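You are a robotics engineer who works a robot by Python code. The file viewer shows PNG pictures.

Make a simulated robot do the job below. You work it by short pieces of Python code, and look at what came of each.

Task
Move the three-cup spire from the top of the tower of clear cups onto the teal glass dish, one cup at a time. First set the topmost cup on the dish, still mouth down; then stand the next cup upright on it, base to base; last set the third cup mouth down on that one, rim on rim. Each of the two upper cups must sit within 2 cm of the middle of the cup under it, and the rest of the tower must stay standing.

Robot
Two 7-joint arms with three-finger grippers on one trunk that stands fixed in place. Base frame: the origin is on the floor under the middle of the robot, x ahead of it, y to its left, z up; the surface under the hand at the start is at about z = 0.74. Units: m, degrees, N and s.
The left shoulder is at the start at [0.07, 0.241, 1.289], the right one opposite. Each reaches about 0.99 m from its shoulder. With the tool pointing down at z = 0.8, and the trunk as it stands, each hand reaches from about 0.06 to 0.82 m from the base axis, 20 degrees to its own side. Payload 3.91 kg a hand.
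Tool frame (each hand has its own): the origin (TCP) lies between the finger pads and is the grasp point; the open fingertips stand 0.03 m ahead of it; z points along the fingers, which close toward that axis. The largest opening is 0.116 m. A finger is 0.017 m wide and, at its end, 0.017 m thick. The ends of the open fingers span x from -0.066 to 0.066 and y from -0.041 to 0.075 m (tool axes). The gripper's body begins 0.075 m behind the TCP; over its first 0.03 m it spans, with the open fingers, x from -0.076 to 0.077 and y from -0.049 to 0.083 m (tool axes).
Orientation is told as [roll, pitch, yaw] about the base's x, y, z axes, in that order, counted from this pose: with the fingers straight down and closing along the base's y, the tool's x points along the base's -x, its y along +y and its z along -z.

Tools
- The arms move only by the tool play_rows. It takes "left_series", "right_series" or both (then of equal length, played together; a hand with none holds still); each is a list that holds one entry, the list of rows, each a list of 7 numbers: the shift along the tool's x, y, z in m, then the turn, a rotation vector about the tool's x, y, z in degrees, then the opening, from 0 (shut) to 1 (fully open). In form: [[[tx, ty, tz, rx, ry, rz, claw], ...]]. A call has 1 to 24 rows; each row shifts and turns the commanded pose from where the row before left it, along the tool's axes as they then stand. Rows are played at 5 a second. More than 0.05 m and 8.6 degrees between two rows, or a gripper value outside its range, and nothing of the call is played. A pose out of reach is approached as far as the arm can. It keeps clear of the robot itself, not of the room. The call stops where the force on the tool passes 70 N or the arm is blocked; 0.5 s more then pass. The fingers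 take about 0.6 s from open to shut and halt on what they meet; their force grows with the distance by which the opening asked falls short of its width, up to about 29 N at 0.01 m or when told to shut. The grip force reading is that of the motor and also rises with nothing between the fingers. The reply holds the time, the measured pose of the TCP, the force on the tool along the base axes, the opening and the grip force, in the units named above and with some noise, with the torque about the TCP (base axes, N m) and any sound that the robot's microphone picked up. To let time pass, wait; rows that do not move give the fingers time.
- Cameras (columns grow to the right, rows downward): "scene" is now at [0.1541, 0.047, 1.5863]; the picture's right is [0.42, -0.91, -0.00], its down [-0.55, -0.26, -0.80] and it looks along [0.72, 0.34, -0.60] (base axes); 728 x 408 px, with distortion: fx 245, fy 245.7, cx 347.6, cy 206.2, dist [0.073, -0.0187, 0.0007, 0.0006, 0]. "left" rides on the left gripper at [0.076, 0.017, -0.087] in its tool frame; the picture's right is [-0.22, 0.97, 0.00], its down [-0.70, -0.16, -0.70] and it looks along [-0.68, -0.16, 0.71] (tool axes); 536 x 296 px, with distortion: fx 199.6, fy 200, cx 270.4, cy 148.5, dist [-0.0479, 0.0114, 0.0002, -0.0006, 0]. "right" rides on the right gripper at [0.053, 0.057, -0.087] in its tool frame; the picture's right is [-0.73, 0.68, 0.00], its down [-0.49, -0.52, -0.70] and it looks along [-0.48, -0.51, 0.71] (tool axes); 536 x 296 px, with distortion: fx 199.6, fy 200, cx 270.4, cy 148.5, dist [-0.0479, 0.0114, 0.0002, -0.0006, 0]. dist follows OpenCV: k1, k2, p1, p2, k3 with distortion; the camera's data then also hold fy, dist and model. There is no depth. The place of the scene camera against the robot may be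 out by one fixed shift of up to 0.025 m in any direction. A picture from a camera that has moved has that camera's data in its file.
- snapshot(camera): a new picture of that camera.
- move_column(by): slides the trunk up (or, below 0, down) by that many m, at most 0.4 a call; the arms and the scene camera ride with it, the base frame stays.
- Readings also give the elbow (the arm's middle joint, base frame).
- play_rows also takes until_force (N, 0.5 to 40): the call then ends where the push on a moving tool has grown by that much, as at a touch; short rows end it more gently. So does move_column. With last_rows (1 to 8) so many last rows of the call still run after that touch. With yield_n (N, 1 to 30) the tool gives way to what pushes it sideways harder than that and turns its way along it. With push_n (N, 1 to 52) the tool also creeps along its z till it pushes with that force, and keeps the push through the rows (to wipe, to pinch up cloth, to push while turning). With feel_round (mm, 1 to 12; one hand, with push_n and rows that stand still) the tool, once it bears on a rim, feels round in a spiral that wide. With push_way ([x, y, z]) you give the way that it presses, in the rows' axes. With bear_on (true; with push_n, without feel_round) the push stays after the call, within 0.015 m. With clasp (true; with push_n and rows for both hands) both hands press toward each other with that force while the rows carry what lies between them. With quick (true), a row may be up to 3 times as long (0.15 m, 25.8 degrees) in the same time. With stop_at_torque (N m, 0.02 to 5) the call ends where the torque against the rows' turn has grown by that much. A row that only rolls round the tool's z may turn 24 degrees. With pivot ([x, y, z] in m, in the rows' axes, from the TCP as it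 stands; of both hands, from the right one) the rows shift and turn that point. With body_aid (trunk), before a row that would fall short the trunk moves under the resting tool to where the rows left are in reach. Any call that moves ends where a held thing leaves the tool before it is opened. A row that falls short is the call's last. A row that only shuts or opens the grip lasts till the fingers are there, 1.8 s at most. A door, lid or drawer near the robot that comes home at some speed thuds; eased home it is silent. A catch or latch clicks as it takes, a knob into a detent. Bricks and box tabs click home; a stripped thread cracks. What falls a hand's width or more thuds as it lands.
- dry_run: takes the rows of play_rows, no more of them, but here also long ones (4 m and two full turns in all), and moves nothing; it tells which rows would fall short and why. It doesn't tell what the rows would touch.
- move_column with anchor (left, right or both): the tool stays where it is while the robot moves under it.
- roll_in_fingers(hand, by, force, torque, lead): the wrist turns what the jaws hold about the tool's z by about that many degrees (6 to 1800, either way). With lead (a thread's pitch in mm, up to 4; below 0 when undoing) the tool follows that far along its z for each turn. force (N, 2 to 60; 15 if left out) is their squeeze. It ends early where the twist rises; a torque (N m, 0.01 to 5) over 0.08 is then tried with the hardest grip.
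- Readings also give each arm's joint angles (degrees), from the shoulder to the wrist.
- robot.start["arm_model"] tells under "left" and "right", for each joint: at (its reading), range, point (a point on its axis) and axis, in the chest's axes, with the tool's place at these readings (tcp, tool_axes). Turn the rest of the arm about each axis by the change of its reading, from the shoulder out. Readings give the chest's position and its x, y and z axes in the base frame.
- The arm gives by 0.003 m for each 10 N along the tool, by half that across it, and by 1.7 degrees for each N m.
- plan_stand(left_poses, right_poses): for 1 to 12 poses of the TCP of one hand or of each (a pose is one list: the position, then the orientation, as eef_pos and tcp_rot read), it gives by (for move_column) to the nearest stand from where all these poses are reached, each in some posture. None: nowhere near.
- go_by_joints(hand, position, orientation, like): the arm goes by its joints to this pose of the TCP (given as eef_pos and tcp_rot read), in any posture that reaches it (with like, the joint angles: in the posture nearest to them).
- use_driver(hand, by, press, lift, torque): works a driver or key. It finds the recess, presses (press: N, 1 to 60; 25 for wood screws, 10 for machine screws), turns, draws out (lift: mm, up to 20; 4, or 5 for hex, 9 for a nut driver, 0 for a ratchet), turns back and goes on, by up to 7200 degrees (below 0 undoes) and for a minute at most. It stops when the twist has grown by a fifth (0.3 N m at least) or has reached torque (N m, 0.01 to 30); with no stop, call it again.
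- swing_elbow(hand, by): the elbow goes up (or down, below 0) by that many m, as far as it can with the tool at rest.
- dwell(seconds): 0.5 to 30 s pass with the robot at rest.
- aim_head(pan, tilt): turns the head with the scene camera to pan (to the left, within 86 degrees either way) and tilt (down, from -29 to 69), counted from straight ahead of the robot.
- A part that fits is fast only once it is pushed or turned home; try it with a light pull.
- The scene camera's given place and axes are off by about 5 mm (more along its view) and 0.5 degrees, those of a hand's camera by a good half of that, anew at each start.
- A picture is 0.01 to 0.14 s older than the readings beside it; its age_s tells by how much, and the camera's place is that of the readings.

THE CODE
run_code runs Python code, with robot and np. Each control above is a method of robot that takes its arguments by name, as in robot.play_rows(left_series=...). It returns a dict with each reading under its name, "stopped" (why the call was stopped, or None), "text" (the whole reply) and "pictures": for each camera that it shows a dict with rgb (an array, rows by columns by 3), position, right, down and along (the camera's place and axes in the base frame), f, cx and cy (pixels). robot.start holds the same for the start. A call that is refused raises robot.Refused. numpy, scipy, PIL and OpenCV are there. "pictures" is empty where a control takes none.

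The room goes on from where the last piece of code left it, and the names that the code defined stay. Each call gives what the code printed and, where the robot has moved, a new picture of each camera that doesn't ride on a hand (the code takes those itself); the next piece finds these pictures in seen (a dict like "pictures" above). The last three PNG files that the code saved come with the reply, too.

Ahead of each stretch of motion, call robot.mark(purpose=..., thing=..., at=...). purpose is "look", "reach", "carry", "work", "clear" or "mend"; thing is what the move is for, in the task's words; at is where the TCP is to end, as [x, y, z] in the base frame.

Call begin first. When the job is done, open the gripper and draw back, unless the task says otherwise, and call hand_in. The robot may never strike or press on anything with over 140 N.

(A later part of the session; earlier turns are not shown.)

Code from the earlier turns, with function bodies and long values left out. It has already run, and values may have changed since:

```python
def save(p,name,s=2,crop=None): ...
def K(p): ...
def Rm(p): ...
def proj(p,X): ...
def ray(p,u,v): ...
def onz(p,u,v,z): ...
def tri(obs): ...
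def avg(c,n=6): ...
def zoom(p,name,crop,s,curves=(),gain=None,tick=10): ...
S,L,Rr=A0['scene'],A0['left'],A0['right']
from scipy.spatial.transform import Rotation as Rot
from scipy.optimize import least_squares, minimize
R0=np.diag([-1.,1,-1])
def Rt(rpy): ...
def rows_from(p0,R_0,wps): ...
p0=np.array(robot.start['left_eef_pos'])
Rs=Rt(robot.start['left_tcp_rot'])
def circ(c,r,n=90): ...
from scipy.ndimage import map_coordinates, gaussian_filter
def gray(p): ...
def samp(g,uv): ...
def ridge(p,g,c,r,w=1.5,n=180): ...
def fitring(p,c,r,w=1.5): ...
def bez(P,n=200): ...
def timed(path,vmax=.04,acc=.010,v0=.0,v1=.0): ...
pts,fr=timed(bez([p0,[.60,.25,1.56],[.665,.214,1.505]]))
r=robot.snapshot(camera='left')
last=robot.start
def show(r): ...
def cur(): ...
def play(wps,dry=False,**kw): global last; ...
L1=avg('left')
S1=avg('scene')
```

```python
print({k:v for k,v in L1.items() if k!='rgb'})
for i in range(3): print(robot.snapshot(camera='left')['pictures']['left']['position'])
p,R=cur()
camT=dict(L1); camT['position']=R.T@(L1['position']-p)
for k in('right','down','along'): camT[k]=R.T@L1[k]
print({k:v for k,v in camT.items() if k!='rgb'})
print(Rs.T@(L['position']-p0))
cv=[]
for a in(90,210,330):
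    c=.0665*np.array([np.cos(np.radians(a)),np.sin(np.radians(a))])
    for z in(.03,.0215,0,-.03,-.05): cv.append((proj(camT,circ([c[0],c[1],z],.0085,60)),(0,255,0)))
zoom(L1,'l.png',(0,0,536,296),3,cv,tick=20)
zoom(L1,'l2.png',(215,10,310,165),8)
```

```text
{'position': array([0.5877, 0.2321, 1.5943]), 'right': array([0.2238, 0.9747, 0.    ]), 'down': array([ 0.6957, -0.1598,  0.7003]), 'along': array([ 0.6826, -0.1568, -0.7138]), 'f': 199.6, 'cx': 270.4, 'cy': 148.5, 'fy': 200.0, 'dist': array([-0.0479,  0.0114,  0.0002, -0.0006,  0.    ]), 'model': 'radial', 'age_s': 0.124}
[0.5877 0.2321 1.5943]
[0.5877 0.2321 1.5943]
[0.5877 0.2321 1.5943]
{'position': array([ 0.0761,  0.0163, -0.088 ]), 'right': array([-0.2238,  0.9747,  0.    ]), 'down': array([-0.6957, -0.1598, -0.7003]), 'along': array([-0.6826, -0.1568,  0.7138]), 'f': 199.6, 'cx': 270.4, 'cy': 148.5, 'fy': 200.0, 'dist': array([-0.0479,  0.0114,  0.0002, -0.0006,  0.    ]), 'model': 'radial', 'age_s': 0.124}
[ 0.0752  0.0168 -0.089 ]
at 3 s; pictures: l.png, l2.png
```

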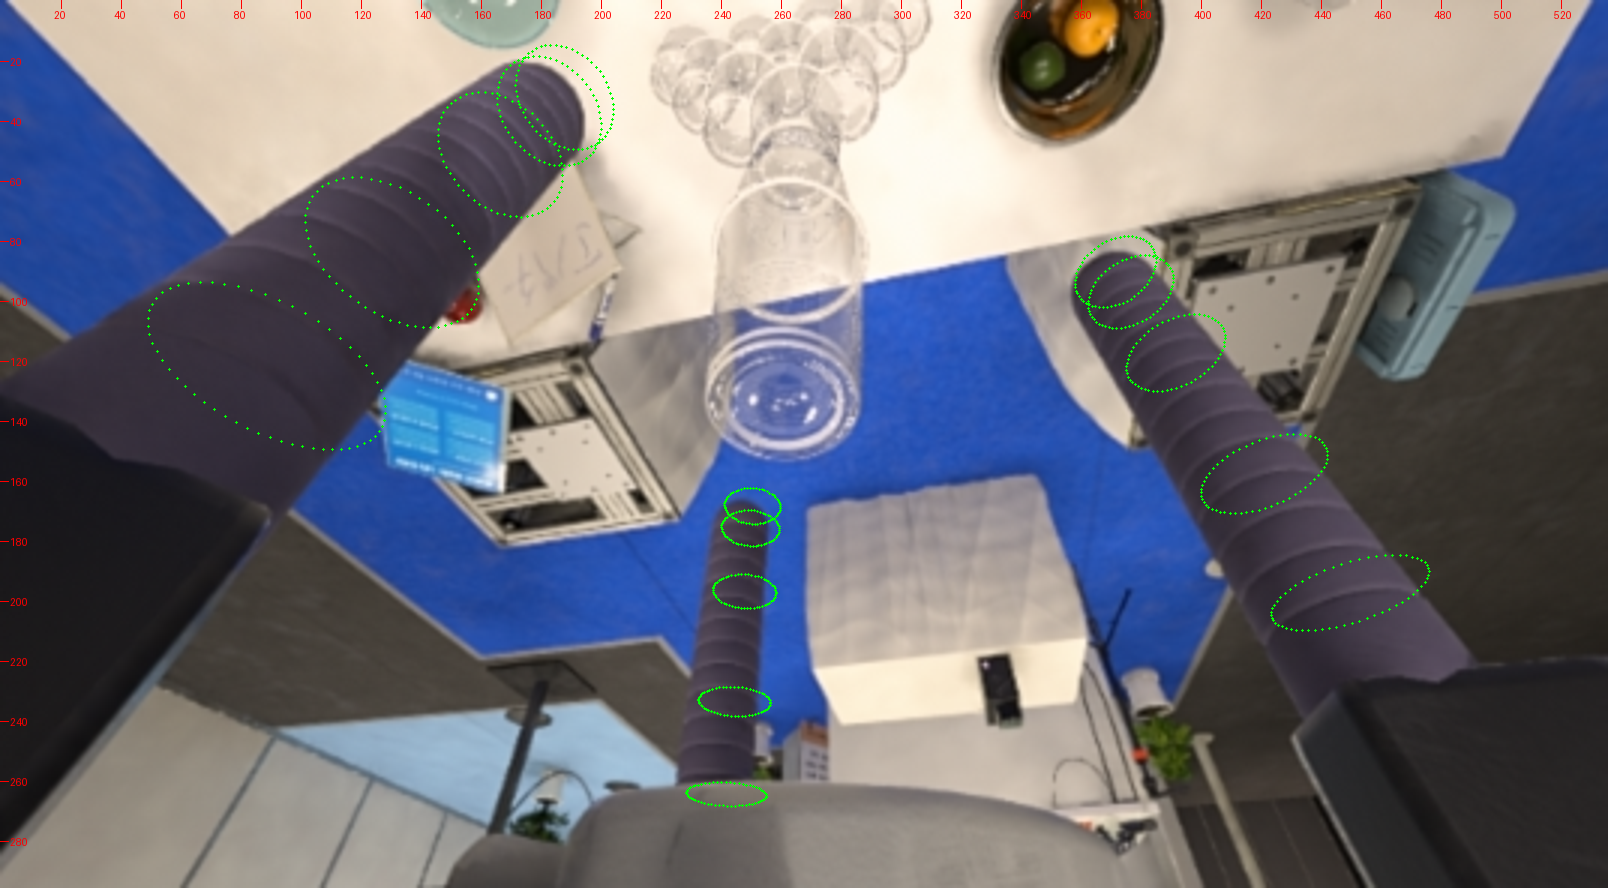

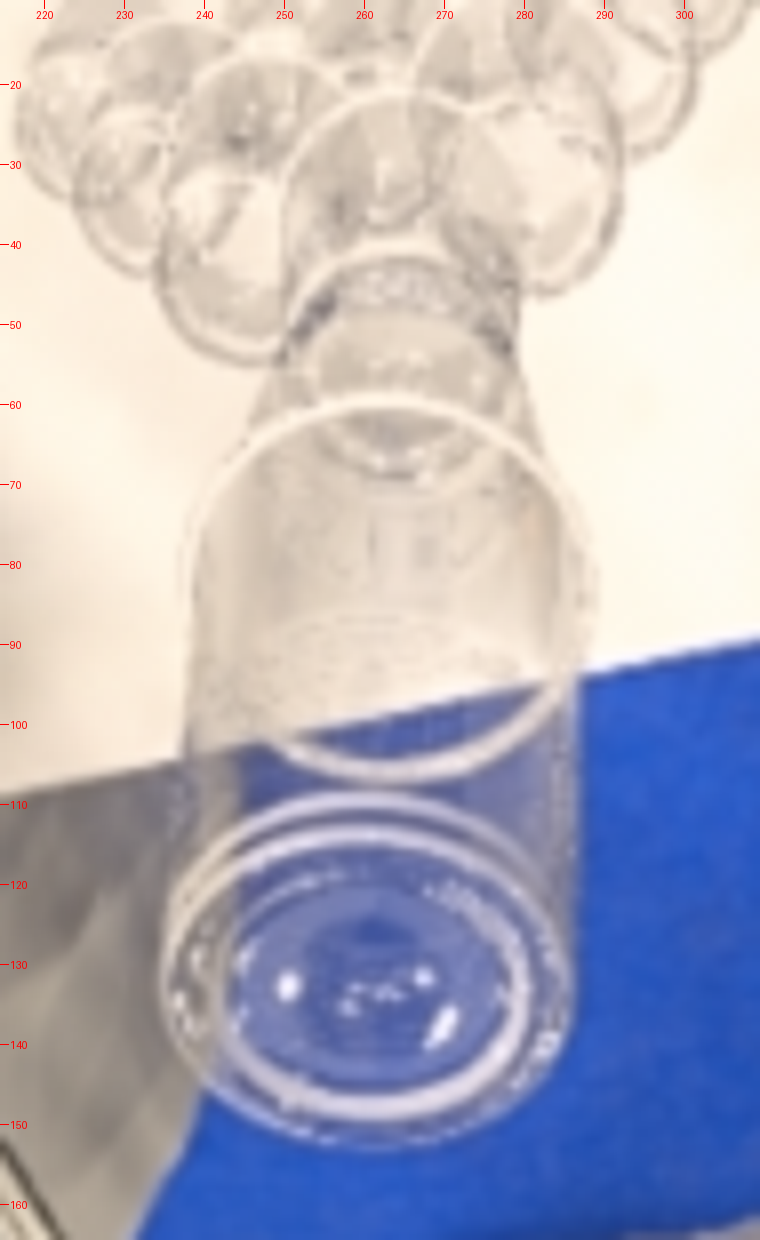

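```python
img=np.asarray(L1['rgb'],float)
def edgepts(img,a,b,n,w=4):
    a=np.array(a,float);b=np.array(b,float);t=(b-a)/np.linalg.norm(b-a);nn=np.array([t[1],-t[0]]);out=[]
    for s in np.linspace(0,1,n):
        c=a+(b-a)*s; o=np.arange(-w,w+.01,.1); uv=c+o[:,None]*nn
        pr=np.array([map_coordinates(img[...,k],[uv[:,1],uv[:,0]],order=3,mode='nearest') for k in range(3)]).T
        g=np.linalg.norm(np.gradient(pr,axis=0),axis=1); i=g.argmax()
        if 3<i<len(o)-4: out.append(uv[i])
    return np.array(out)
segs={330:[((505/3,68/3),(60/3,352/3)),((570/3,158/3),(300/3,490/3))],
      90:[((1076/3,310/3),(1285/3,685/3)),((1150/3,272/3),(1440/3,630/3))],
      210:[((711/3,530/3),(681/3,760/3)),((767/3,530/3),(753/3,760/3))]}
E={a:[edgepts(img,*s,40) for s in ss] for a,ss in segs.items()}
def arcpts(img,c,r,a0,a1,n=15,w=4):
    out=[]
    for a in np.radians(np.linspace(a0,a1,n)):
        d=np.array([np.cos(a),np.sin(a)]);o=np.arange(-w,w+.01,.1);uv=np.array(c)+(r+o)[:,None]*d
        pr=np.array([map_coordinates(img[...,k],[uv[:,1],uv[:,0]],order=3,mode='nearest') for k in range(3)]).T
        g=np.linalg.norm(np.gradient(pr,axis=0),axis=1); out.append(uv[g.argmax()])
    return np.array(out)
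Tp={330:arcpts(img,(176,39),18.5,-110,30),90:arcpts(img,(370.5,97),13,-190,-50),210:arcpts(img,(246.5,176),9,-170,-10)}
def tray(uv): return np.array([ray(camT,*q) for q in uv])
ER={a:tray(np.vstack(E[a])) for a in E}; TR={a:tray(Tp[a]) for a in Tp}
c0=np.array([.076,.017,-.0873])
def res(x,full=False):
    c=c0+x[:3]; dR=Rot.from_rotvec(x[3:6]).as_matrix(); r0,tp,lean,zt=x[6:10]; out=[]
    zs=np.linspace(-.08,zt,300)
    for a in ER:
        u=np.array([np.cos(np.radians(a)),np.sin(np.radians(a)),0])
        rad=r0+tp*(zt-zs); C=(.058+r0+lean*(zt-zs))[:,None]*u+zs[:,None]*np.array([0,0,1.])
        D=np.vstack([ER[a],TR[a]])@dR.T; V=C-c; dist=np.linalg.norm(V,axis=1)
        ang=np.arccos(np.clip(D@(V/dist[:,None]).T,-1,1))-np.arcsin(np.clip(rad/dist,0,1))
        out.append(ang.min(1)*200)
    o=np.concatenate(out)
    if full: return out
    return np.r_[o/.6,x[:3]/.002,x[3:6]/np.radians(.25),(zt+r0-.03)/.001,(r0-.0085)/.0005]
sol=least_squares(res,np.r_[np.zeros(6),.0085,.02,.02,.0215],loss='soft_l1',x_scale=.001)
print(sol.x[:3],np.degrees(sol.x[3:6]),sol.x[6:],[np.round(np.std(o),2) for o in res(sol.x,True)])
print(np.sqrt(np.diag(np.linalg.inv(sol.jac.T@sol.jac))))
zoom(L1,'l.png',(0,0,536,296),3,[(np.vstack(E[a]+[Tp[a]]),(0,255,0)) for a in E],tick=20)
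```

```text
[-0.0004  0.0024 -0.0006] [-0.1139 -0.0081  0.1169] [0.0083 0.0015 0.0004 0.0219] [np.float64(0.37), np.float64(0.43), np.float64(0.53)]
[0.0003 0.0002 0.0009 0.0013 0.0027 0.001  0.0001 0.001  0.0026 0.0009]
at 3 s; pictures: l.png
```

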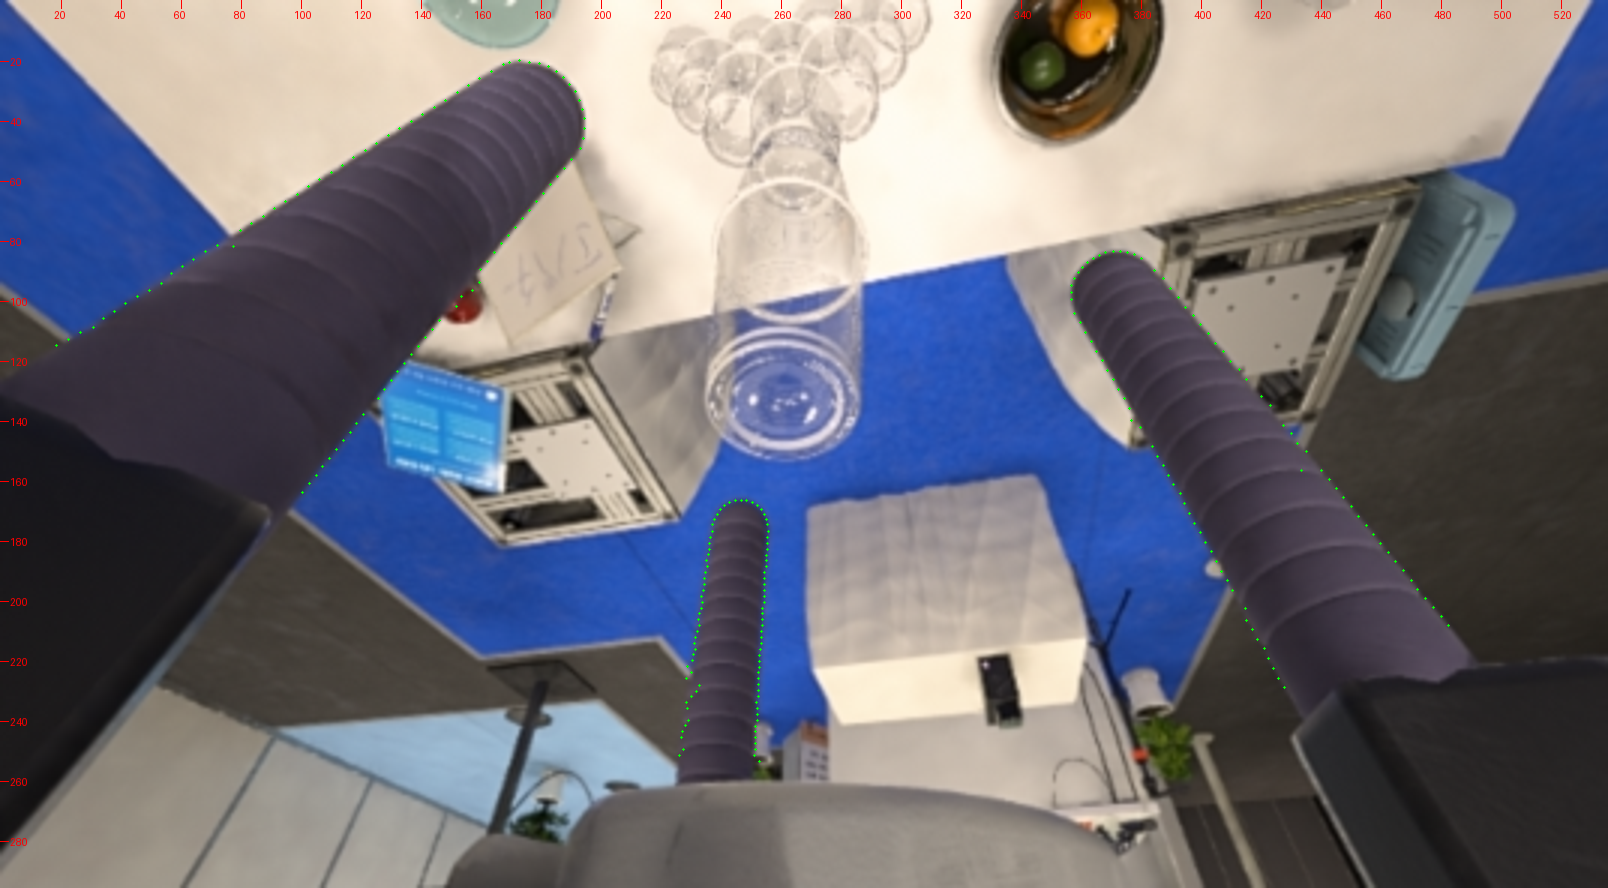

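```python
CT=Rm(camT)  # rows: camera axes in tool frame (given)
U,_,Vt=np.linalg.svd(CT);CT=U@Vt
dRc=Rot.from_rotvec(sol.x[3:6]).as_matrix(); dc=sol.x[:3].copy()
def toolpose(p):
    R=Rm(p).T@CT; U,_,Vt=np.linalg.svd(R);R=U@Vt
    return p['position']-R@c0,R
def fix(p):
    t,R=toolpose(p); q=dict(p); q['position']=t+R@(c0+dc)
    for i,k in enumerate(('right','down','along')): q[k]=R@dRc@CT[i]
    q['tcp']=t;q['R']=R
    return q
Lf,L1f=fix(L),fix(L1); print(Lf['tcp'],L1f['tcp'])
def fit3(ps,c,r,w=2):
    gs=[gaussian_filter(gray(p),.5) for p in ps]
    f=lambda x:-sum(ridge(p,g,x[:3],x[3],w) for p,g in zip(ps,gs))
    x0=np.r_[c,r]
    for k in range(3):
        s=minimize(f,x0,method='Nelder-Mead',options=dict(initial_simplex=np.vstack([x0,x0+np.eye(4)*.001]),xatol=1e-5,fatol=1e-4)); x0=s.x
    return s.x,-s.fun
c,e=tri([(Lf,248,125.6),(L1f,262.8,84)]);print(c,e); rim,sc=fit3([Lf,L1f],c,.0365);print('rim',rim,sc)
c,e=tri([(Lf,244.2,158.5),(L1f,260.5,134.8)]);print('top',c,e)
top=c
c,e=tri([(Lf,251,101.5),(L1f,264.5,55.5)]);print('base',c,e)
for z in(1.315,1.322,1.329): print(z,fitring(L1f,onz(L1f,262.8,84,z),.0365,2),fitring(Lf,onz(Lf,248,125.6,z),.0365))
def fitpts(p,uv,z):
    X=np.array([onz(p,u,v,z) for u,v in uv])[:,:2]
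    s=least_squares(lambda x:np.linalg.norm(X-x[:2],axis=1)-x[2],np.r_[X.mean(0),.03]); return s.x,np.std(s.fun)
for z in(1.432,1.438,1.444):
    print(z,fitpts(L1f,[(235,133),(241,146),(260,152.4),(277,148.5),(285.5,135),(278,120),(260,113.7),(243,118.5)],z))
```

```text
[0.5019 0.2988 1.6332] [0.6637 0.2151 1.507 ]
[0.7202 0.1925 1.3171] [np.float64(0.0003827019272839895), np.float64(0.00038270192728393637)]
rim [0.7213 0.1923 1.3175 0.0369] 80.13011549846753
top [0.7256 0.1911 1.4261] [np.float64(0.0006549073737967127), np.float64(0.0006549073737966095)]
base [0.7185 0.1931 1.2044] [np.float64(0.0004787618793199753), np.float64(0.0004787618793200807)]
1.315 (array([0.7225, 0.1924, 0.0373]), np.float64(20.800844550559535)) (array([0.7228, 0.1913, 0.037 ]), np.float64(45.32556340896147))
1.322 (array([0.7192, 0.1934, 0.0363]), np.float64(20.80038294658578)) (array([0.7177, 0.1935, 0.0363]), np.float64(45.32560296322248))
1.329 (array([0.7158, 0.1945, 0.0354]), np.float64(20.80057401883174)) (array([0.7125, 0.1957, 0.0357]), np.float64(45.325572557902746))
1.432 (array([0.7215, 0.1927, 0.0271]), np.float64(0.0002859902903513191))
1.438 (array([0.7166, 0.1942, 0.0261]), np.float64(0.00027545797022361114))
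1.444 (array([0.7117, 0.1957, 0.0251]), np.float64(0.00026492565009588576))
at 3 s; pictures: none, as the robot has not moved
```

```python
def fingers(t,R,op=.116,zs=(.0217,0,-.03,-.06)):
    out=[]
    for a in(90,210,330):
        u=np.array([np.cos(np.radians(a)),np.sin(np.radians(a)),0])*(op/2+.0083)
        out.append(np.array([t+R@(u+[0,0,z]) for z in zs]))
    return out
def sph(p,c,r):
    d=c-p['position'];d/=np.linalg.norm(d);a=np.cross(d,[0,0,1]);a/=np.linalg.norm(a);b=np.cross(d,a)
    t=np.linspace(0,2*np.pi,30)[:,None]; return proj(p,c+r*(np.cos(t)*a+np.sin(t)*b))
cv=[(sph(S1,c,.0083),(0,255,0)) for f in fingers(L1f['tcp'],L1f['R']) for c in f]
for z,r in[(1.434,.0268),(1.3183,.037),(1.2027,.0268),(1.087,.037)]: cv.append((proj(S1,circ([.7205,.193,z],r,40)),(255,0,0)))
zoom(S1,'s.png',(335,50,430,170),10,cv)
print([proj(S1,f[0]) for f in fingers(L1f['tcp'],L1f['R'])], S1['position'])
```

```text
[array([[348.9121,  78.9589]]), array([[404.4108,  77.4566]]), array([[387.0134,  89.8025]])] [0.1547 0.0465 1.5862]
at 3 s; pictures: s.png
```

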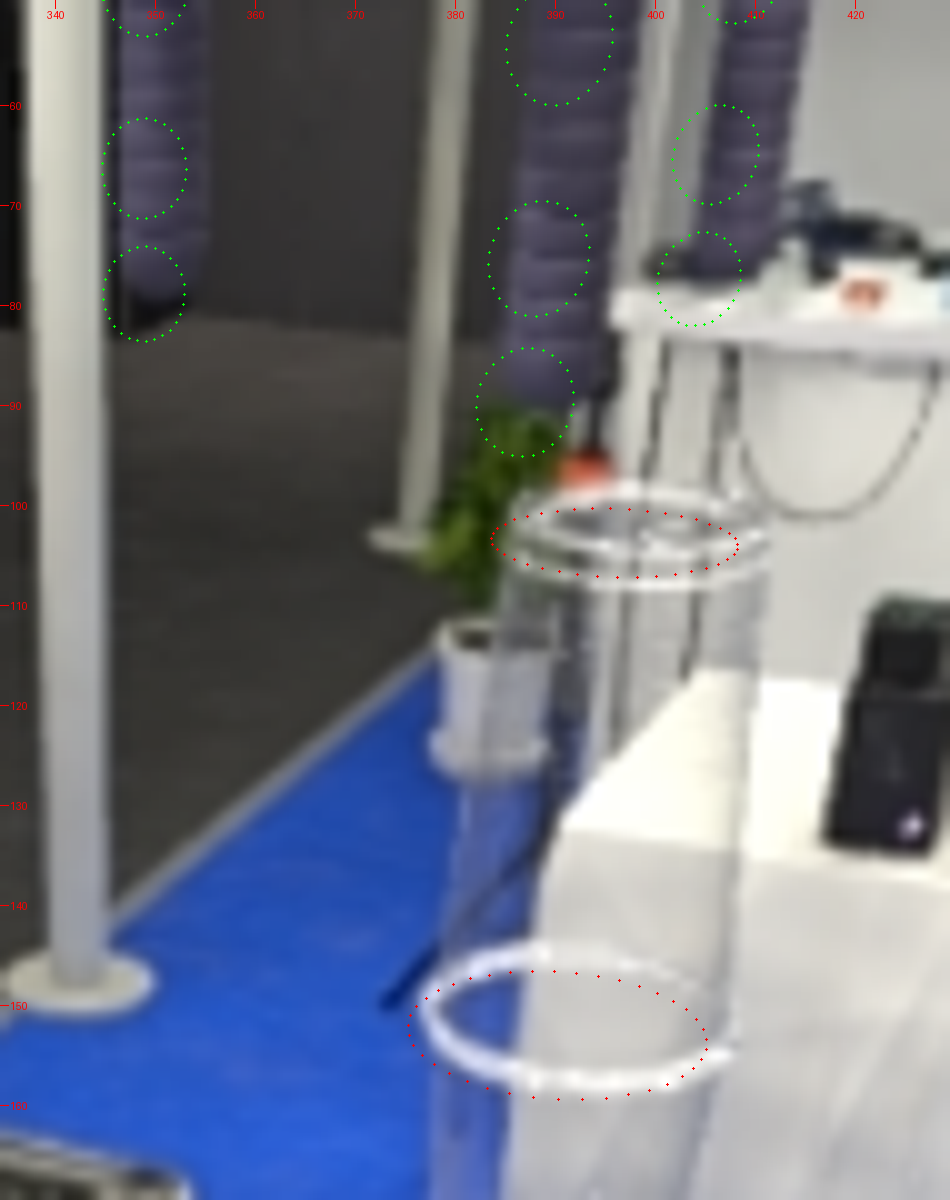

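```python
def cur():
    p=robot.snapshot(camera='left')['pictures']['left']; return toolpose(p)
p,R=cur()
pts,fr=timed(bez([p,[.70,.2008,1.492],[.7205,.193,1.48],[.7205,.193,1.445]]),vmax=.025,acc=.007)
print(pts)
w=[(q,R0,1) for q in pts]; t=play(w,dry=True); print(t)
if t.startswith('every'):
    play(w)
    L2=fix(avg('left'));S2=avg('scene'); print(L2['tcp'],Rot.from_matrix(L2['R']@R0.T).as_euler('xyz',degrees=True))
    cv=[(proj(L2,circ([.7205,.193,z],r,60)),(255,0,0)) for z,r in[(1.433,.0268),(1.318,.037),(1.2027,.0268),(1.087,.037)]]
    zoom(L2,'l.png',(200,0,340,170),7,cv); zoom(S2,'s.png',(340,30,460,245),5)
```

```text
[[0.6664 0.214  1.5059]
 [0.6741 0.211  1.5026]
 [0.6866 0.2061 1.4966]
 [0.7028 0.1998 1.4861]
 [0.7152 0.195  1.4708]
 [0.7196 0.1934 1.4569]
 [0.7204 0.193  1.4481]
 [0.7205 0.193  1.445 ]]
every row is in reach
stopped None | t 6.0 | pos [0.7213, 0.1917, 1.4463] rot [0.0, 0.0, 0.0] F [0.2, -0.9, 0.1] M [0.03, -0.01, 0.02] open 0.1161 gf 0.1 
 q [135.7, -7.0, -11.5, 29.6, 64.3, -135.6, 51.2] elbow [0.3487, 0.2005, 1.5297] chest [0.005, 0.0, 1.2892]
[0.7205 0.1911 1.4454] [-0.0455  0.0832 -0.0403]
at 6 s; pictures: scene, l.png, s.png
```

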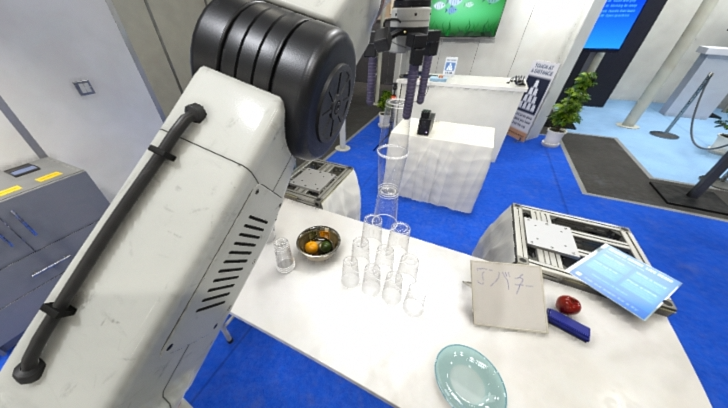

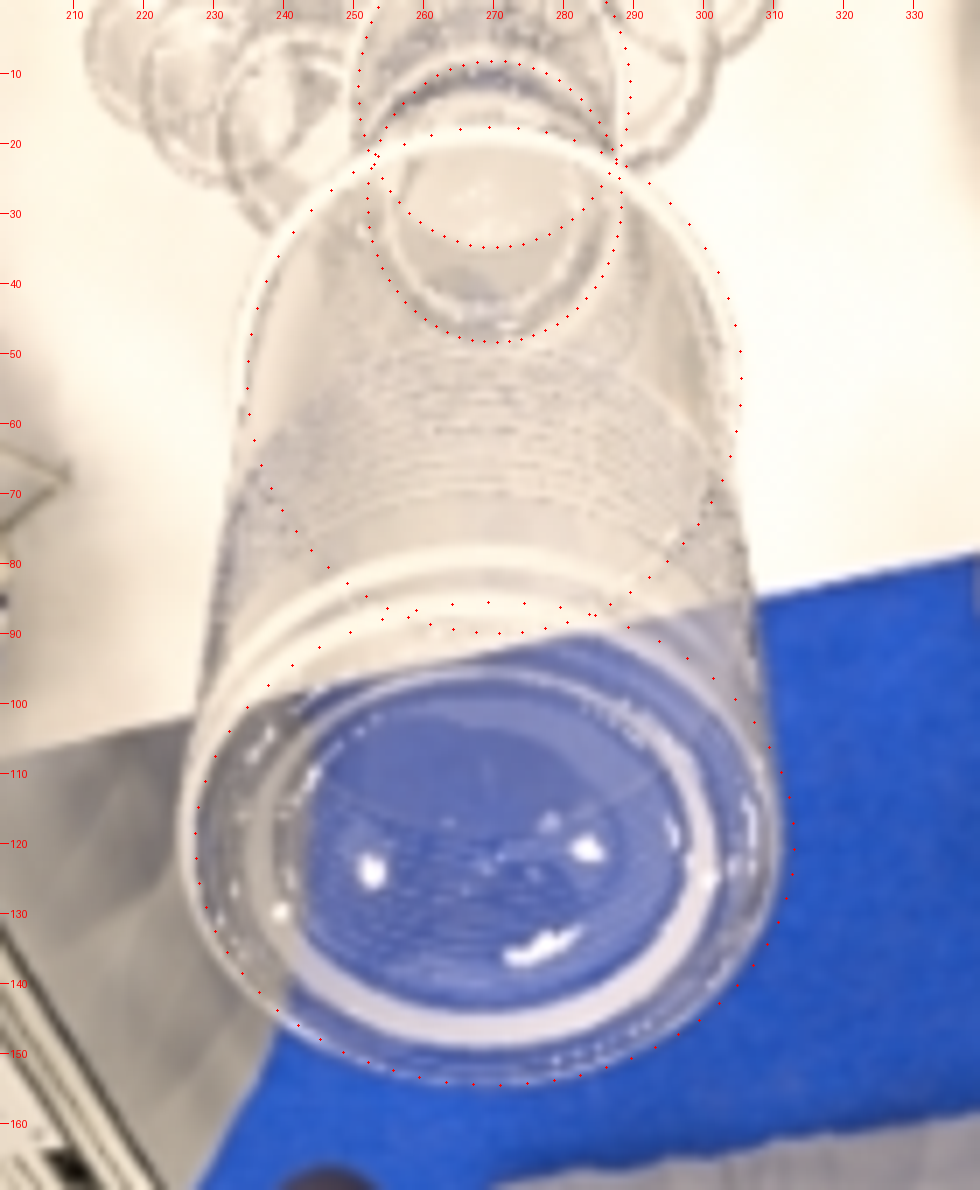

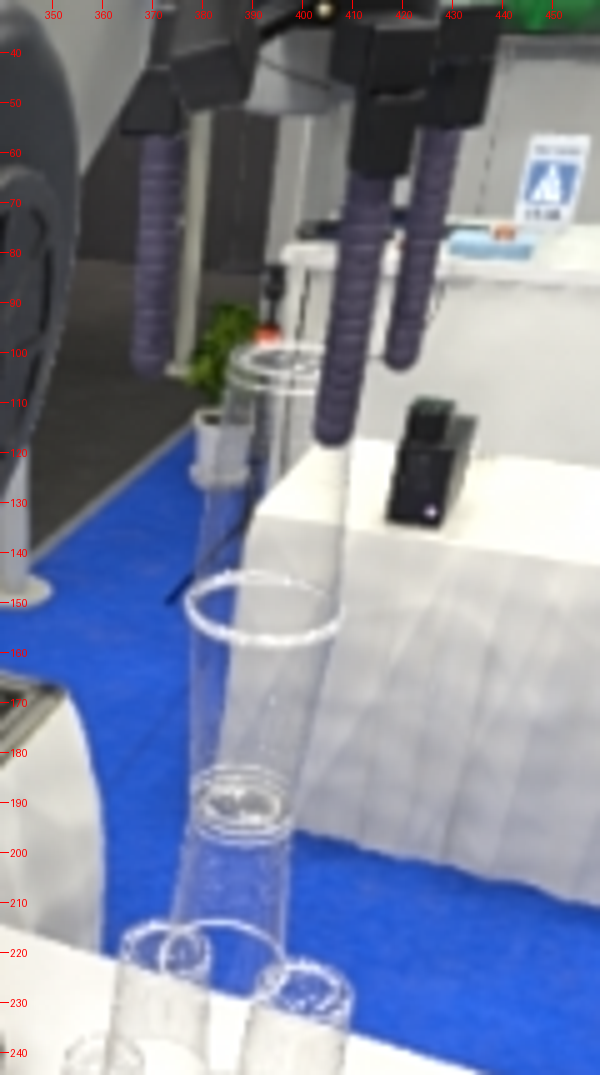

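```python
W=.1161
print(fit3([Lf,L1f,L2],[.7213,.192,1.3175],.037))
p,R=cur()
G1=np.array([.7212,.1918,1.411])
pts,fr=timed(bez([p,G1]),vmax=.015,acc=.006)
w=[(q,R0,(W+(.074-W)*(i+1)/len(pts))/W) for i,q in enumerate(pts)]+[(G1,R0,o/W) for o in(.068,.064,.0605,.057,.057,.057)]
play(w)
L3=fix(avg('left'));S3=avg('scene'); print(L3['tcp'])
cv=[(proj(L3,circ([.7212,.1918,z],r,60)),(255,0,0)) for z,r in[(1.432,.0268),(1.3175,.037)]]
zoom(L3,'l.png',(120,0,420,240),4,cv); zoom(S3,'s.png',(340,30,460,245),5)
```

```text
(array([0.7214, 0.1918, 1.3171, 0.037 ]), np.float64(81.45623448405539))
stopped None | t 9.9 | pos [0.7219, 0.1933, 1.4097] rot [0.1, -0.2, 0.0] F [-0.6, 0.0, -0.5] M [0.0, -0.01, 0.01] open 0.0591 gf 7.4 
 q [138.6, -11.0, -18.2, 41.4, 62.9, -123.1, 39.1] elbow [0.3369, 0.1825, 1.5444] chest [0.0049, -0.0001, 1.2897]
[0.7207 0.1914 1.4093]
at 10 s; pictures: scene, l.png, s.png
```

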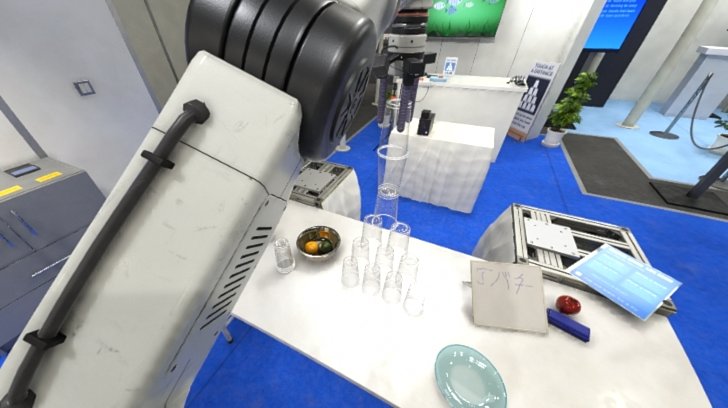

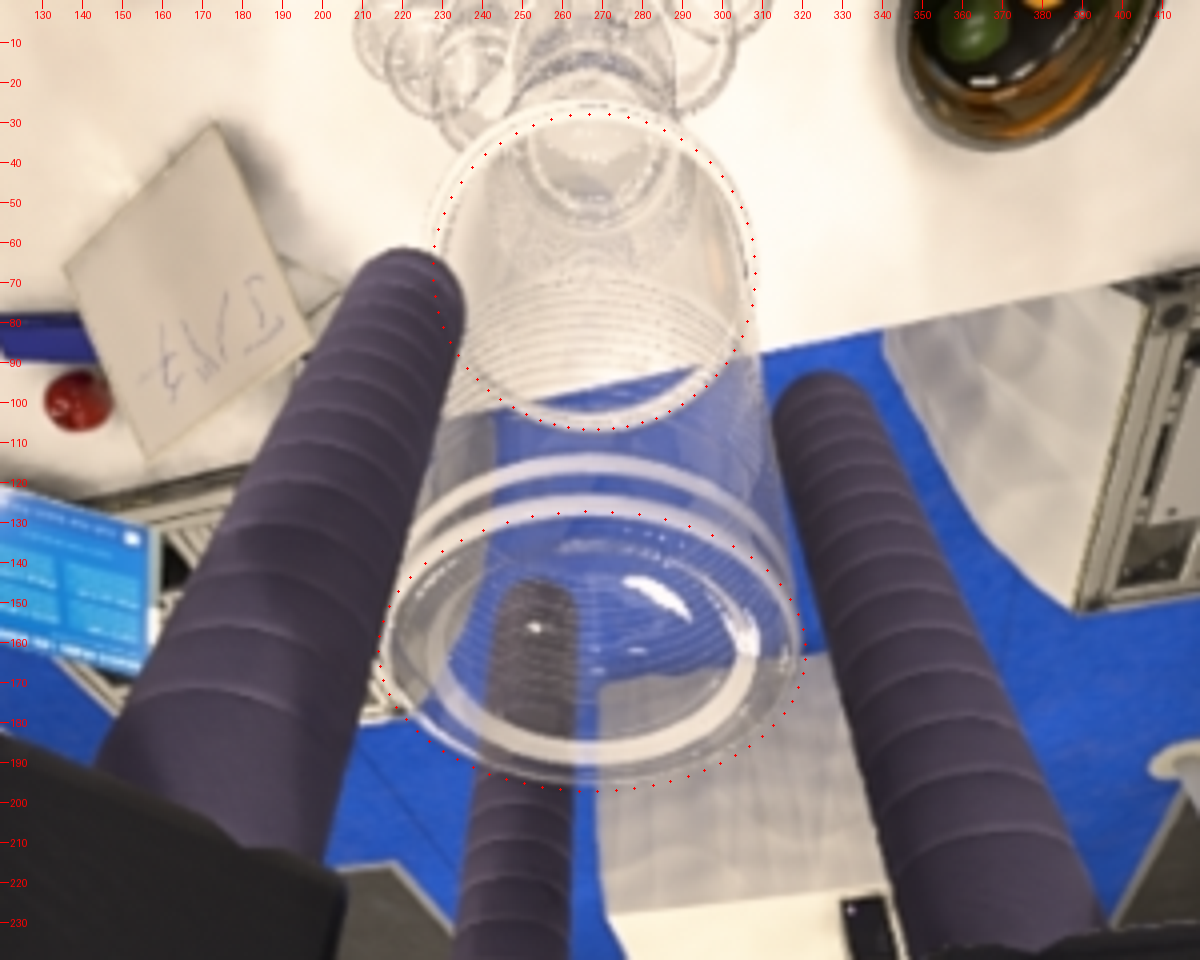

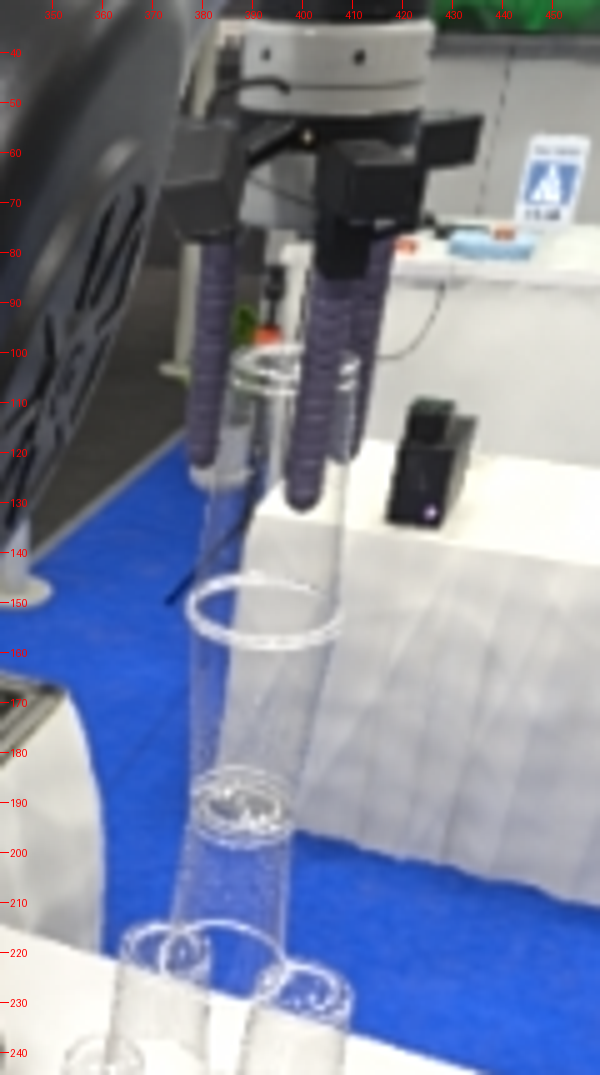

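```python
def teal(p):
    a=np.asarray(p['rgb'],float); return gaussian_filter(a[...,0],.4)
def dishedge(p,c,r,angs,w=3.5):
    g=teal(p);out=[]
    for a in np.radians(angs):
        d=np.array([np.cos(a),np.sin(a),0]); u0=proj(p,c+r*d)[0]; u1=proj(p,c+(r+.002)*d)[0]; n=(u1-u0)/np.linalg.norm(u1-u0)
        o=np.arange(-w,w,.1);uv=u0+o[:,None]*n
        if uv.min()<1 or uv[:,1].max()>g.shape[0]-2: continue
        pr=map_coordinates(g,[uv[:,1],uv[:,0]],order=3)
        a_=np.asarray(p['rgb'],float); ci=a_[int(round(uv[0,1])),int(round(uv[0,0]))]
        if pr.min()<95 or ci[1]-ci[0]<8 or pr[-1]<170: continue
        out.append(uv[np.gradient(pr).argmax()])
    return np.array(out)
DE={}
for nm,p,c in[('L',Lf,(.552,-.135,.765)),('L1',L1f,(.552,-.135,.765)),('S',S,(.548,-.146,.765)),('R',Rr,(.553,-.134,.765))]:
    c=np.array(c);r=.095
    for it in range(2):
        e=dishedge(p,c,r,np.arange(0,360,5),w=5 if it==0 else 3.5); x,sd=fitpts(p,e,.765); c[:2]=x[:2]; r=x[2]
    DE[nm]=e; print(nm,len(e),x,sd, fitpts(p,e,.755)[0])
p,R=cur()
D=np.array([.552,-.137])
path=np.vstack([bez([p,p+[0,0,.012]],10)[:-1],bez([p+[0,0,.012],p+[0,0,.06],[.66,.13,1.46],[.57,.03,1.42],[D[0]-.01,D[1],1.17],[D[0],D[1],.93]])])
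pts,fr=timed(path,vmax=.045,acc=.008); print(len(pts)); print(np.c_[pts,np.linalg.norm(pts[:,:2]-p[:2],axis=1)])
g1=.057/W
w=[(q,R0,g1) for q in pts]; print(play(w,dry=True))
```

```text
L 31 [ 0.5607 -0.1344  0.093 ] 0.002265622185517083 [ 0.5621 -0.1391  0.0939]
L1 22 [ 0.5609 -0.136   0.0909] 0.0004845912928235009 [ 0.5605 -0.1405  0.092 ]
S 51 [ 0.5514 -0.1428  0.0922] 0.0005660221142820864 [ 0.5562 -0.1451  0.0933]
R 58 [ 0.5557 -0.1365  0.0907] 0.001908699154129678 [ 0.5576 -0.1376  0.0917]
22
[[ 0.7207  0.1914  1.4139  0.    ]
 [ 0.7204  0.1911  1.4261  0.0004]
 [ 0.7129  0.1833  1.4419  0.0113]
 [ 0.6951  0.1634  1.4471  0.038 ]
 [ 0.6732  0.1368  1.4404  0.0724]
 [ 0.6503  0.1056  1.4233  0.111 ]
 [ 0.6301  0.0747  1.3993  0.1477]
 [ 0.6131  0.0456  1.371   0.1812]
 [ 0.5988  0.0183  1.3395  0.2117]
 [ 0.5869 -0.0072  1.3057  0.2395]
 [ 0.577  -0.0307  1.2698  0.2646]
 [ 0.569  -0.0524  1.2323  0.2871]
 [ 0.5625 -0.072   1.1934  0.3072]
 [ 0.5576 -0.0894  1.1533  0.3248]
 [ 0.554  -0.1046  1.1121  0.3397]
 [ 0.5517 -0.1173  1.07    0.3519]
 [ 0.5506 -0.1269  1.0287  0.3609]
 [ 0.5504 -0.1326  0.994   0.366 ]
 [ 0.5508 -0.1355  0.9666  0.3684]
 [ 0.5514 -0.1367  0.9468  0.3692]
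 [ 0.5518 -0.137   0.9346  0.3693]
 [ 0.552  -0.137   0.93    0.3692]]
every row is in reach
at 10 s; pictures: scene
```

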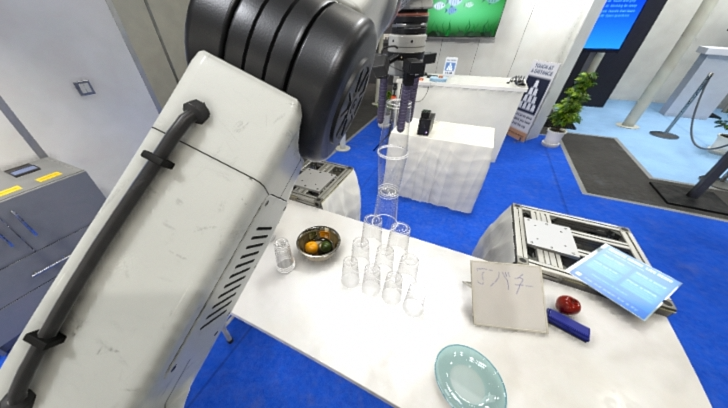

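```python
D=np.array([.558,-.139])
def carry_path(p,end,c1,c2,c3,vmax=.045):
    a=p+[0,0,.007]
    path=np.vstack([bez([a,p+[0,0,.016]],10)[:-1],bez([p+[0,0,.016],p+[0,0,.06],c1,c2,c3,end])])
    pts,fr=timed(path,vmax=vmax,acc=.008,v0=.006)
    return np.vstack([p+[0,0,.002],a,pts])
pts=carry_path(p,[D[0],D[1],.90],[.66,.13,1.46],[.57,.03,1.42],[D[0]-.01,D[1],1.17]); print(len(pts))
w=[(q,R0,g1) for q in pts]; t=play(w,dry=True); print(t)
if t.startswith('every'):
    robot.mark(purpose='carry',thing='topmost cup onto the teal glass dish',at=[.558,-.139,.838])
    play(w); print(last['text'])
    L4=fix(avg('left'));S4=avg('scene'); print(L4['tcp'],Rot.from_matrix(L4['R']@R0.T).as_euler('xyz',degrees=True))
    t=L4['tcp']
    cv=[(proj(L4,circ(t+[0,0,z],r,60)),(255,0,0)) for z,r in[(.022,.0268),(-.092,.037)]]+[(proj(L4,circ([*D,.76],.092,90)),(0,0,255))]
    zoom(L4,'l.png',(120,0,420,240),4,cv); save(S4,'s.png',2)
```

```text
24
every row is in reach
stopped None | t 18.7 | pos [0.5569, -0.1379, 0.9033] rot [0.0, 0.2, 0.0] F [0.1, -0.1, 0.4] M [-0.03, -0.02, 0.04] open 0.0591 gf 6.3 
 q [100.8, -6.7, 52.7, 77.4, -49.7, -65.7, 91.5] elbow [0.4308, 0.1675, 1.3375] chest [0.0047, -0.001, 1.289]
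clock: 18.7
left_eef_pos: [0.5569, -0.1379, 0.9033]
left_tcp_rot: [0.0, 0.2, 0.0]
left_contact_force: [0.1, -0.1, 0.4]
left_moment: [-0.03, -0.02, 0.04]
left_opening: 0.0591
left_gripper_force: 6.3
left_joint angles: [100.8, -6.7, 52.7, 77.4, -49.7, -65.7, 91.5]
left_elbow: [0.4308, 0.1675, 1.3375]
right_eef_pos: [0.429, -0.0806, 1.6318]
right_tcp_rot: [0.2, 0.1, 0.0]
right_contact_force: [0.0, 0.2, 0.4]
right_moment: [-0.01, 0.01, -0.02]
right_opening: 0.1161
right_gripper_force: 0.1
right_joint angles: [170.2, 8.6, 45.3, 60.4, 58.6, -163.1, 110.9]
right_elbow: [0.1555, -0.2718, 1.6489]
left joints allow a turn about the tool's z of: [280.0, -100.0]
trunk travel left (down, up): [-0.826, 0.014]
chest position: [0.0047, -0.001, 1.289]
chest axes: [[1.0, 0.0, -0.0037], [0.0, 1.0, 0.0008], [0.0037, -0.0008, 1.0]]
head pan, tilt: [25.0, 37.0]
[ 0.5577 -0.1382  0.9029] [-0.0988  0.2762  0.1063]
at 19 s; pictures: scene, l.png, s.png
```

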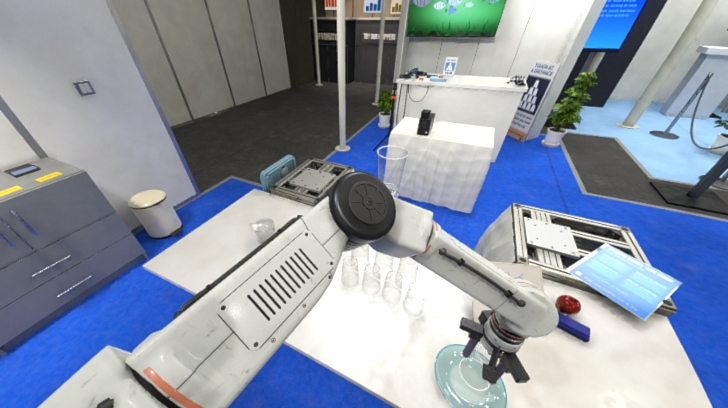

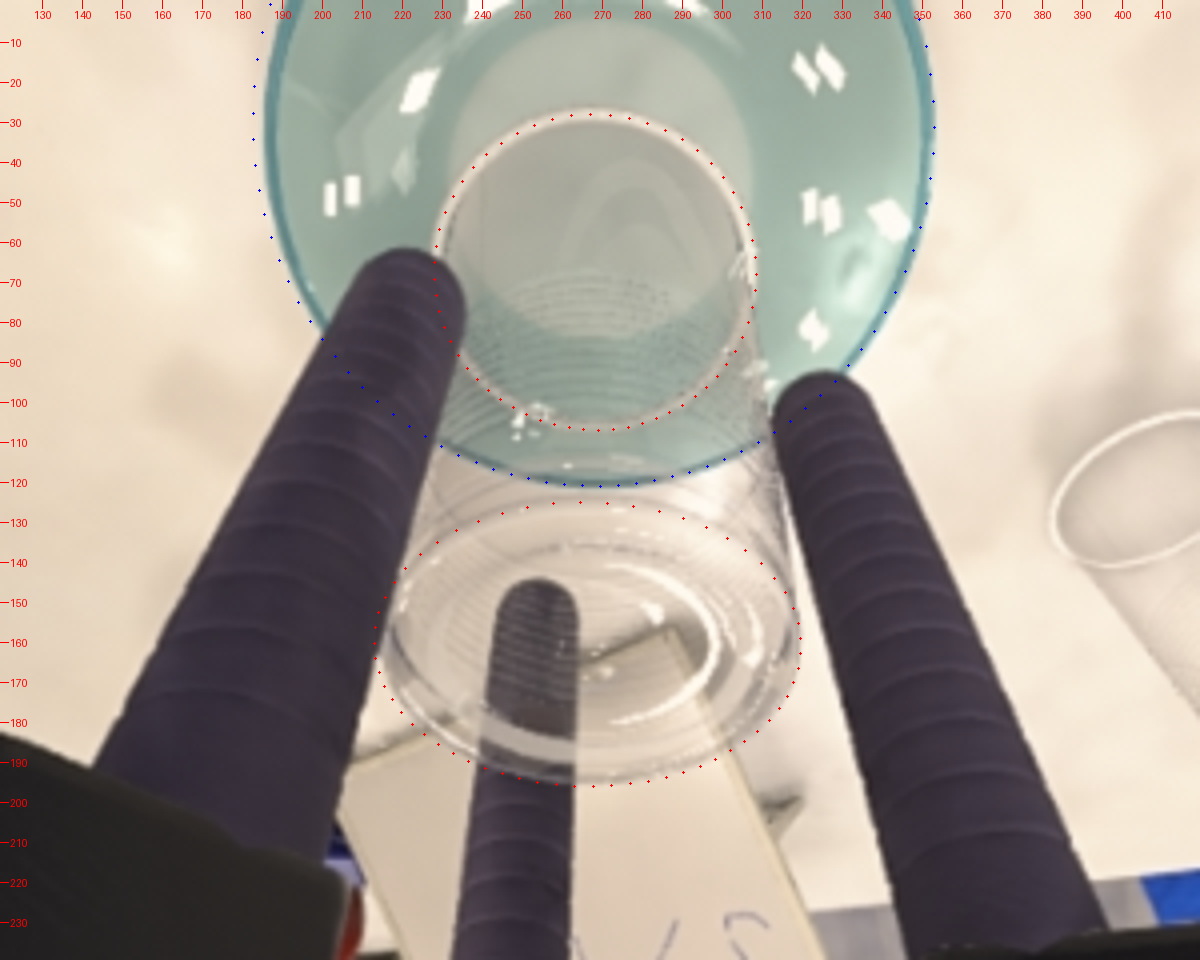

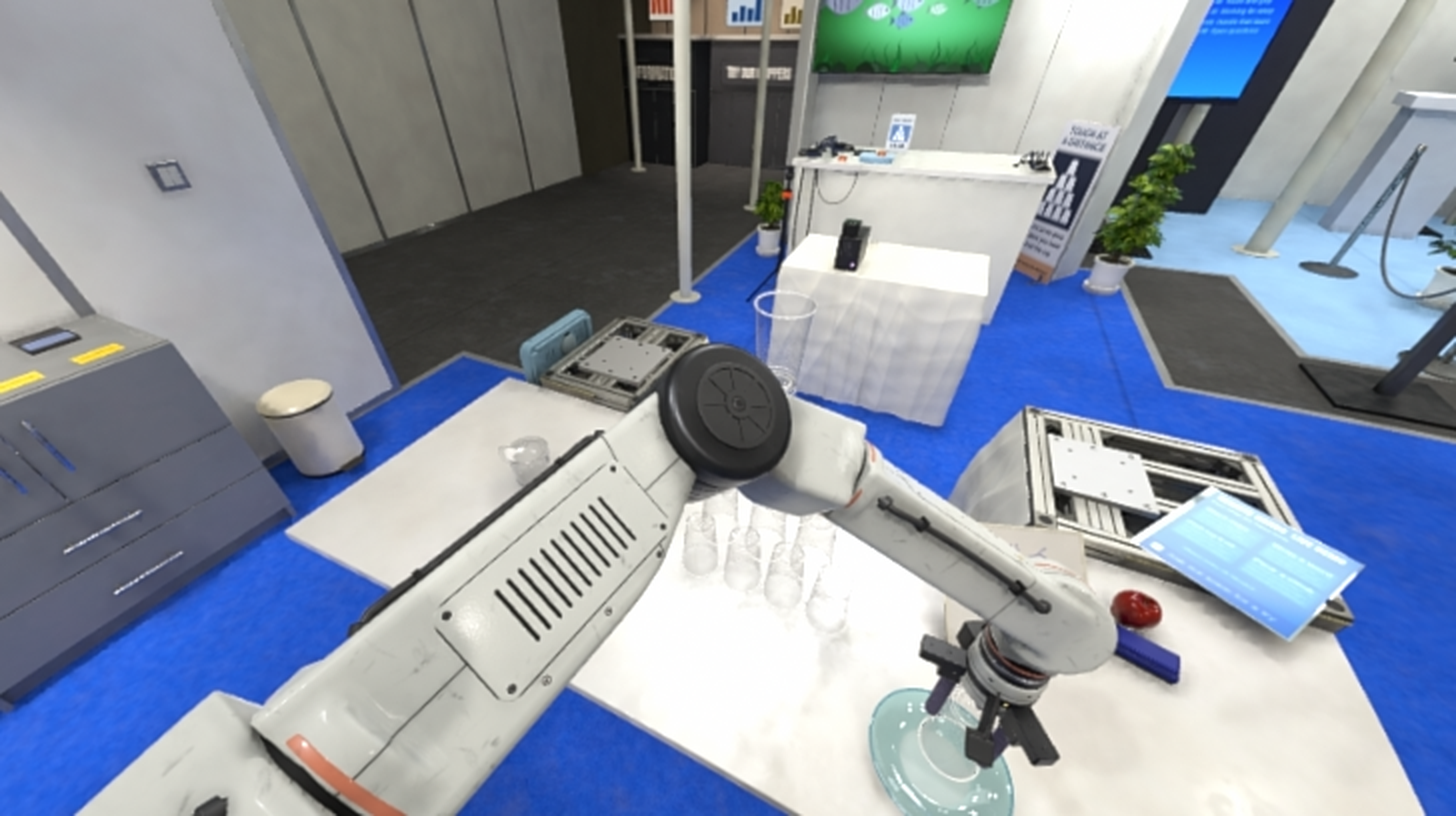

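```python
fl=[(232.5,43),(243,14),(270,4),(297,16),(307.5,44),(295,73),(268,84),(245,76)]
for z in(.74,.745,.75): print(z,fitpts(L4,fl,z), fitpts(S,[(449.5,376),(461,364),(475,371),(485,391),(477,404),(462,398),(453,387)],z))
e=dishedge(L4,np.array([.558,-.138,.76]),.091,np.arange(0,360,4))
e=np.array([q for q in e if not(200<q[0]<230 and q[1]>80) and not(311<q[0]<331 and q[1]>85)])
for z in(.755,.76,.765,.77): print(z,fitpts(L4,e,z),fitpts(L1f,DE['L1'],z)[0])
print(fitring(L4,L4['tcp']+[0,0,-.092],.037,2.5))
```

```text
0.74 (array([ 0.559 , -0.1379,  0.0451]), np.float64(0.0007776698621989468)) (array([ 0.5522, -0.1448,  0.0461]), np.float64(0.0009253863047445741))
0.745 (array([ 0.5575, -0.1375,  0.0442]), np.float64(0.0007621855608345386)) (array([ 0.5498, -0.1437,  0.0458]), np.float64(0.0009199190572865624))
0.75 (array([ 0.556 , -0.1371,  0.0433]), np.float64(0.0007467012594701567)) (array([ 0.5474, -0.1426,  0.0455]), np.float64(0.0009144518098285491))
0.755 (array([ 0.5618, -0.1385,  0.0932]), np.float64(0.0002594825818953303)) [ 0.5605 -0.1405  0.092 ]
0.76 (array([ 0.5601, -0.1381,  0.0912]), np.float64(0.0002539877606219217)) [ 0.5607 -0.1382  0.0914]
0.765 (array([ 0.5584, -0.1376,  0.0893]), np.float64(0.0002484929393485071)) [ 0.5609 -0.136   0.0909]
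0.77 (array([ 0.5567, -0.1372,  0.0873]), np.float64(0.0002429981180750962)) [ 0.561  -0.1338  0.0903]
(array([ 0.5571, -0.1384,  0.0363]), np.float64(23.064424514938835))
at 19 s; pictures: none, as the robot has not moved
```

```python
D=np.array([.559,-.138])
p,R=cur()
zs=[.893,.883,.873,.863,.855,.850,.847]+list(np.arange(.8455,.8255,-.0012))
w=[]
for i,z in enumerate(zs):
    f=min(1,(i+1)/4); w.append((np.r_[p[:2]+(D-p[:2])*f,z],R0,g1))
print(len(w))
play(w,until_force=2.0); print(last['text'][:300])
L5=fix(avg('left')); t=L5['tcp'];print(t,Rot.from_matrix(L5['R']@R0.T).as_euler('xyz',degrees=True))
cv=[(proj(L5,circ(t+[0,0,z],r,60)),(255,0,0)) for z,r in[(.022,.0268),(-.092,.0363)]]
zoom(L5,'l.png',(120,0,420,240),4,cv)
```

```text
24
stopped stopped in row 16 (left hand): the force on the tool changed by as much as was asked; the commanded pose now lies on the row's line, as far along as the tool got | t 23.4 | pos [0.5599, -0.1383, 0.8366] rot [0.2, -0.2, 0.1] F [-0.4, 0.2, 0.6] M [-0.02, -0.03, -0.02] open 0.0591 gf 5.9 
 q [93.7, -9.6, 49.0, 71.3, -53.9, -61.6, 89.7] elbow [0.4292, 0.1531, 1.2916] chest [0.006, -0.0014, 1.2904]
clock: 23.4
left_eef_pos: [0.5599, -0.1383, 0.8366]
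left_tcp_rot: [0.2, -0.2, 0.1]
left_contact_force: [-0.4, 0.2, 0.6]
left_moment: [-0.02, -0.03, -0.02]
left_opening: 0.0591
left_gripper_force: 5.9
left_joint angles: [93.7, -9.6, 49.0, 71.3, -53.9, -61.6, 89.7]
left_elbow: [0.4292, 0.1531, 1.2916]
[ 0.5597 -0.1388  0.8376] [ 0.1935 -0.2375  0.0951]
at 23 s; pictures: scene, l.png
```

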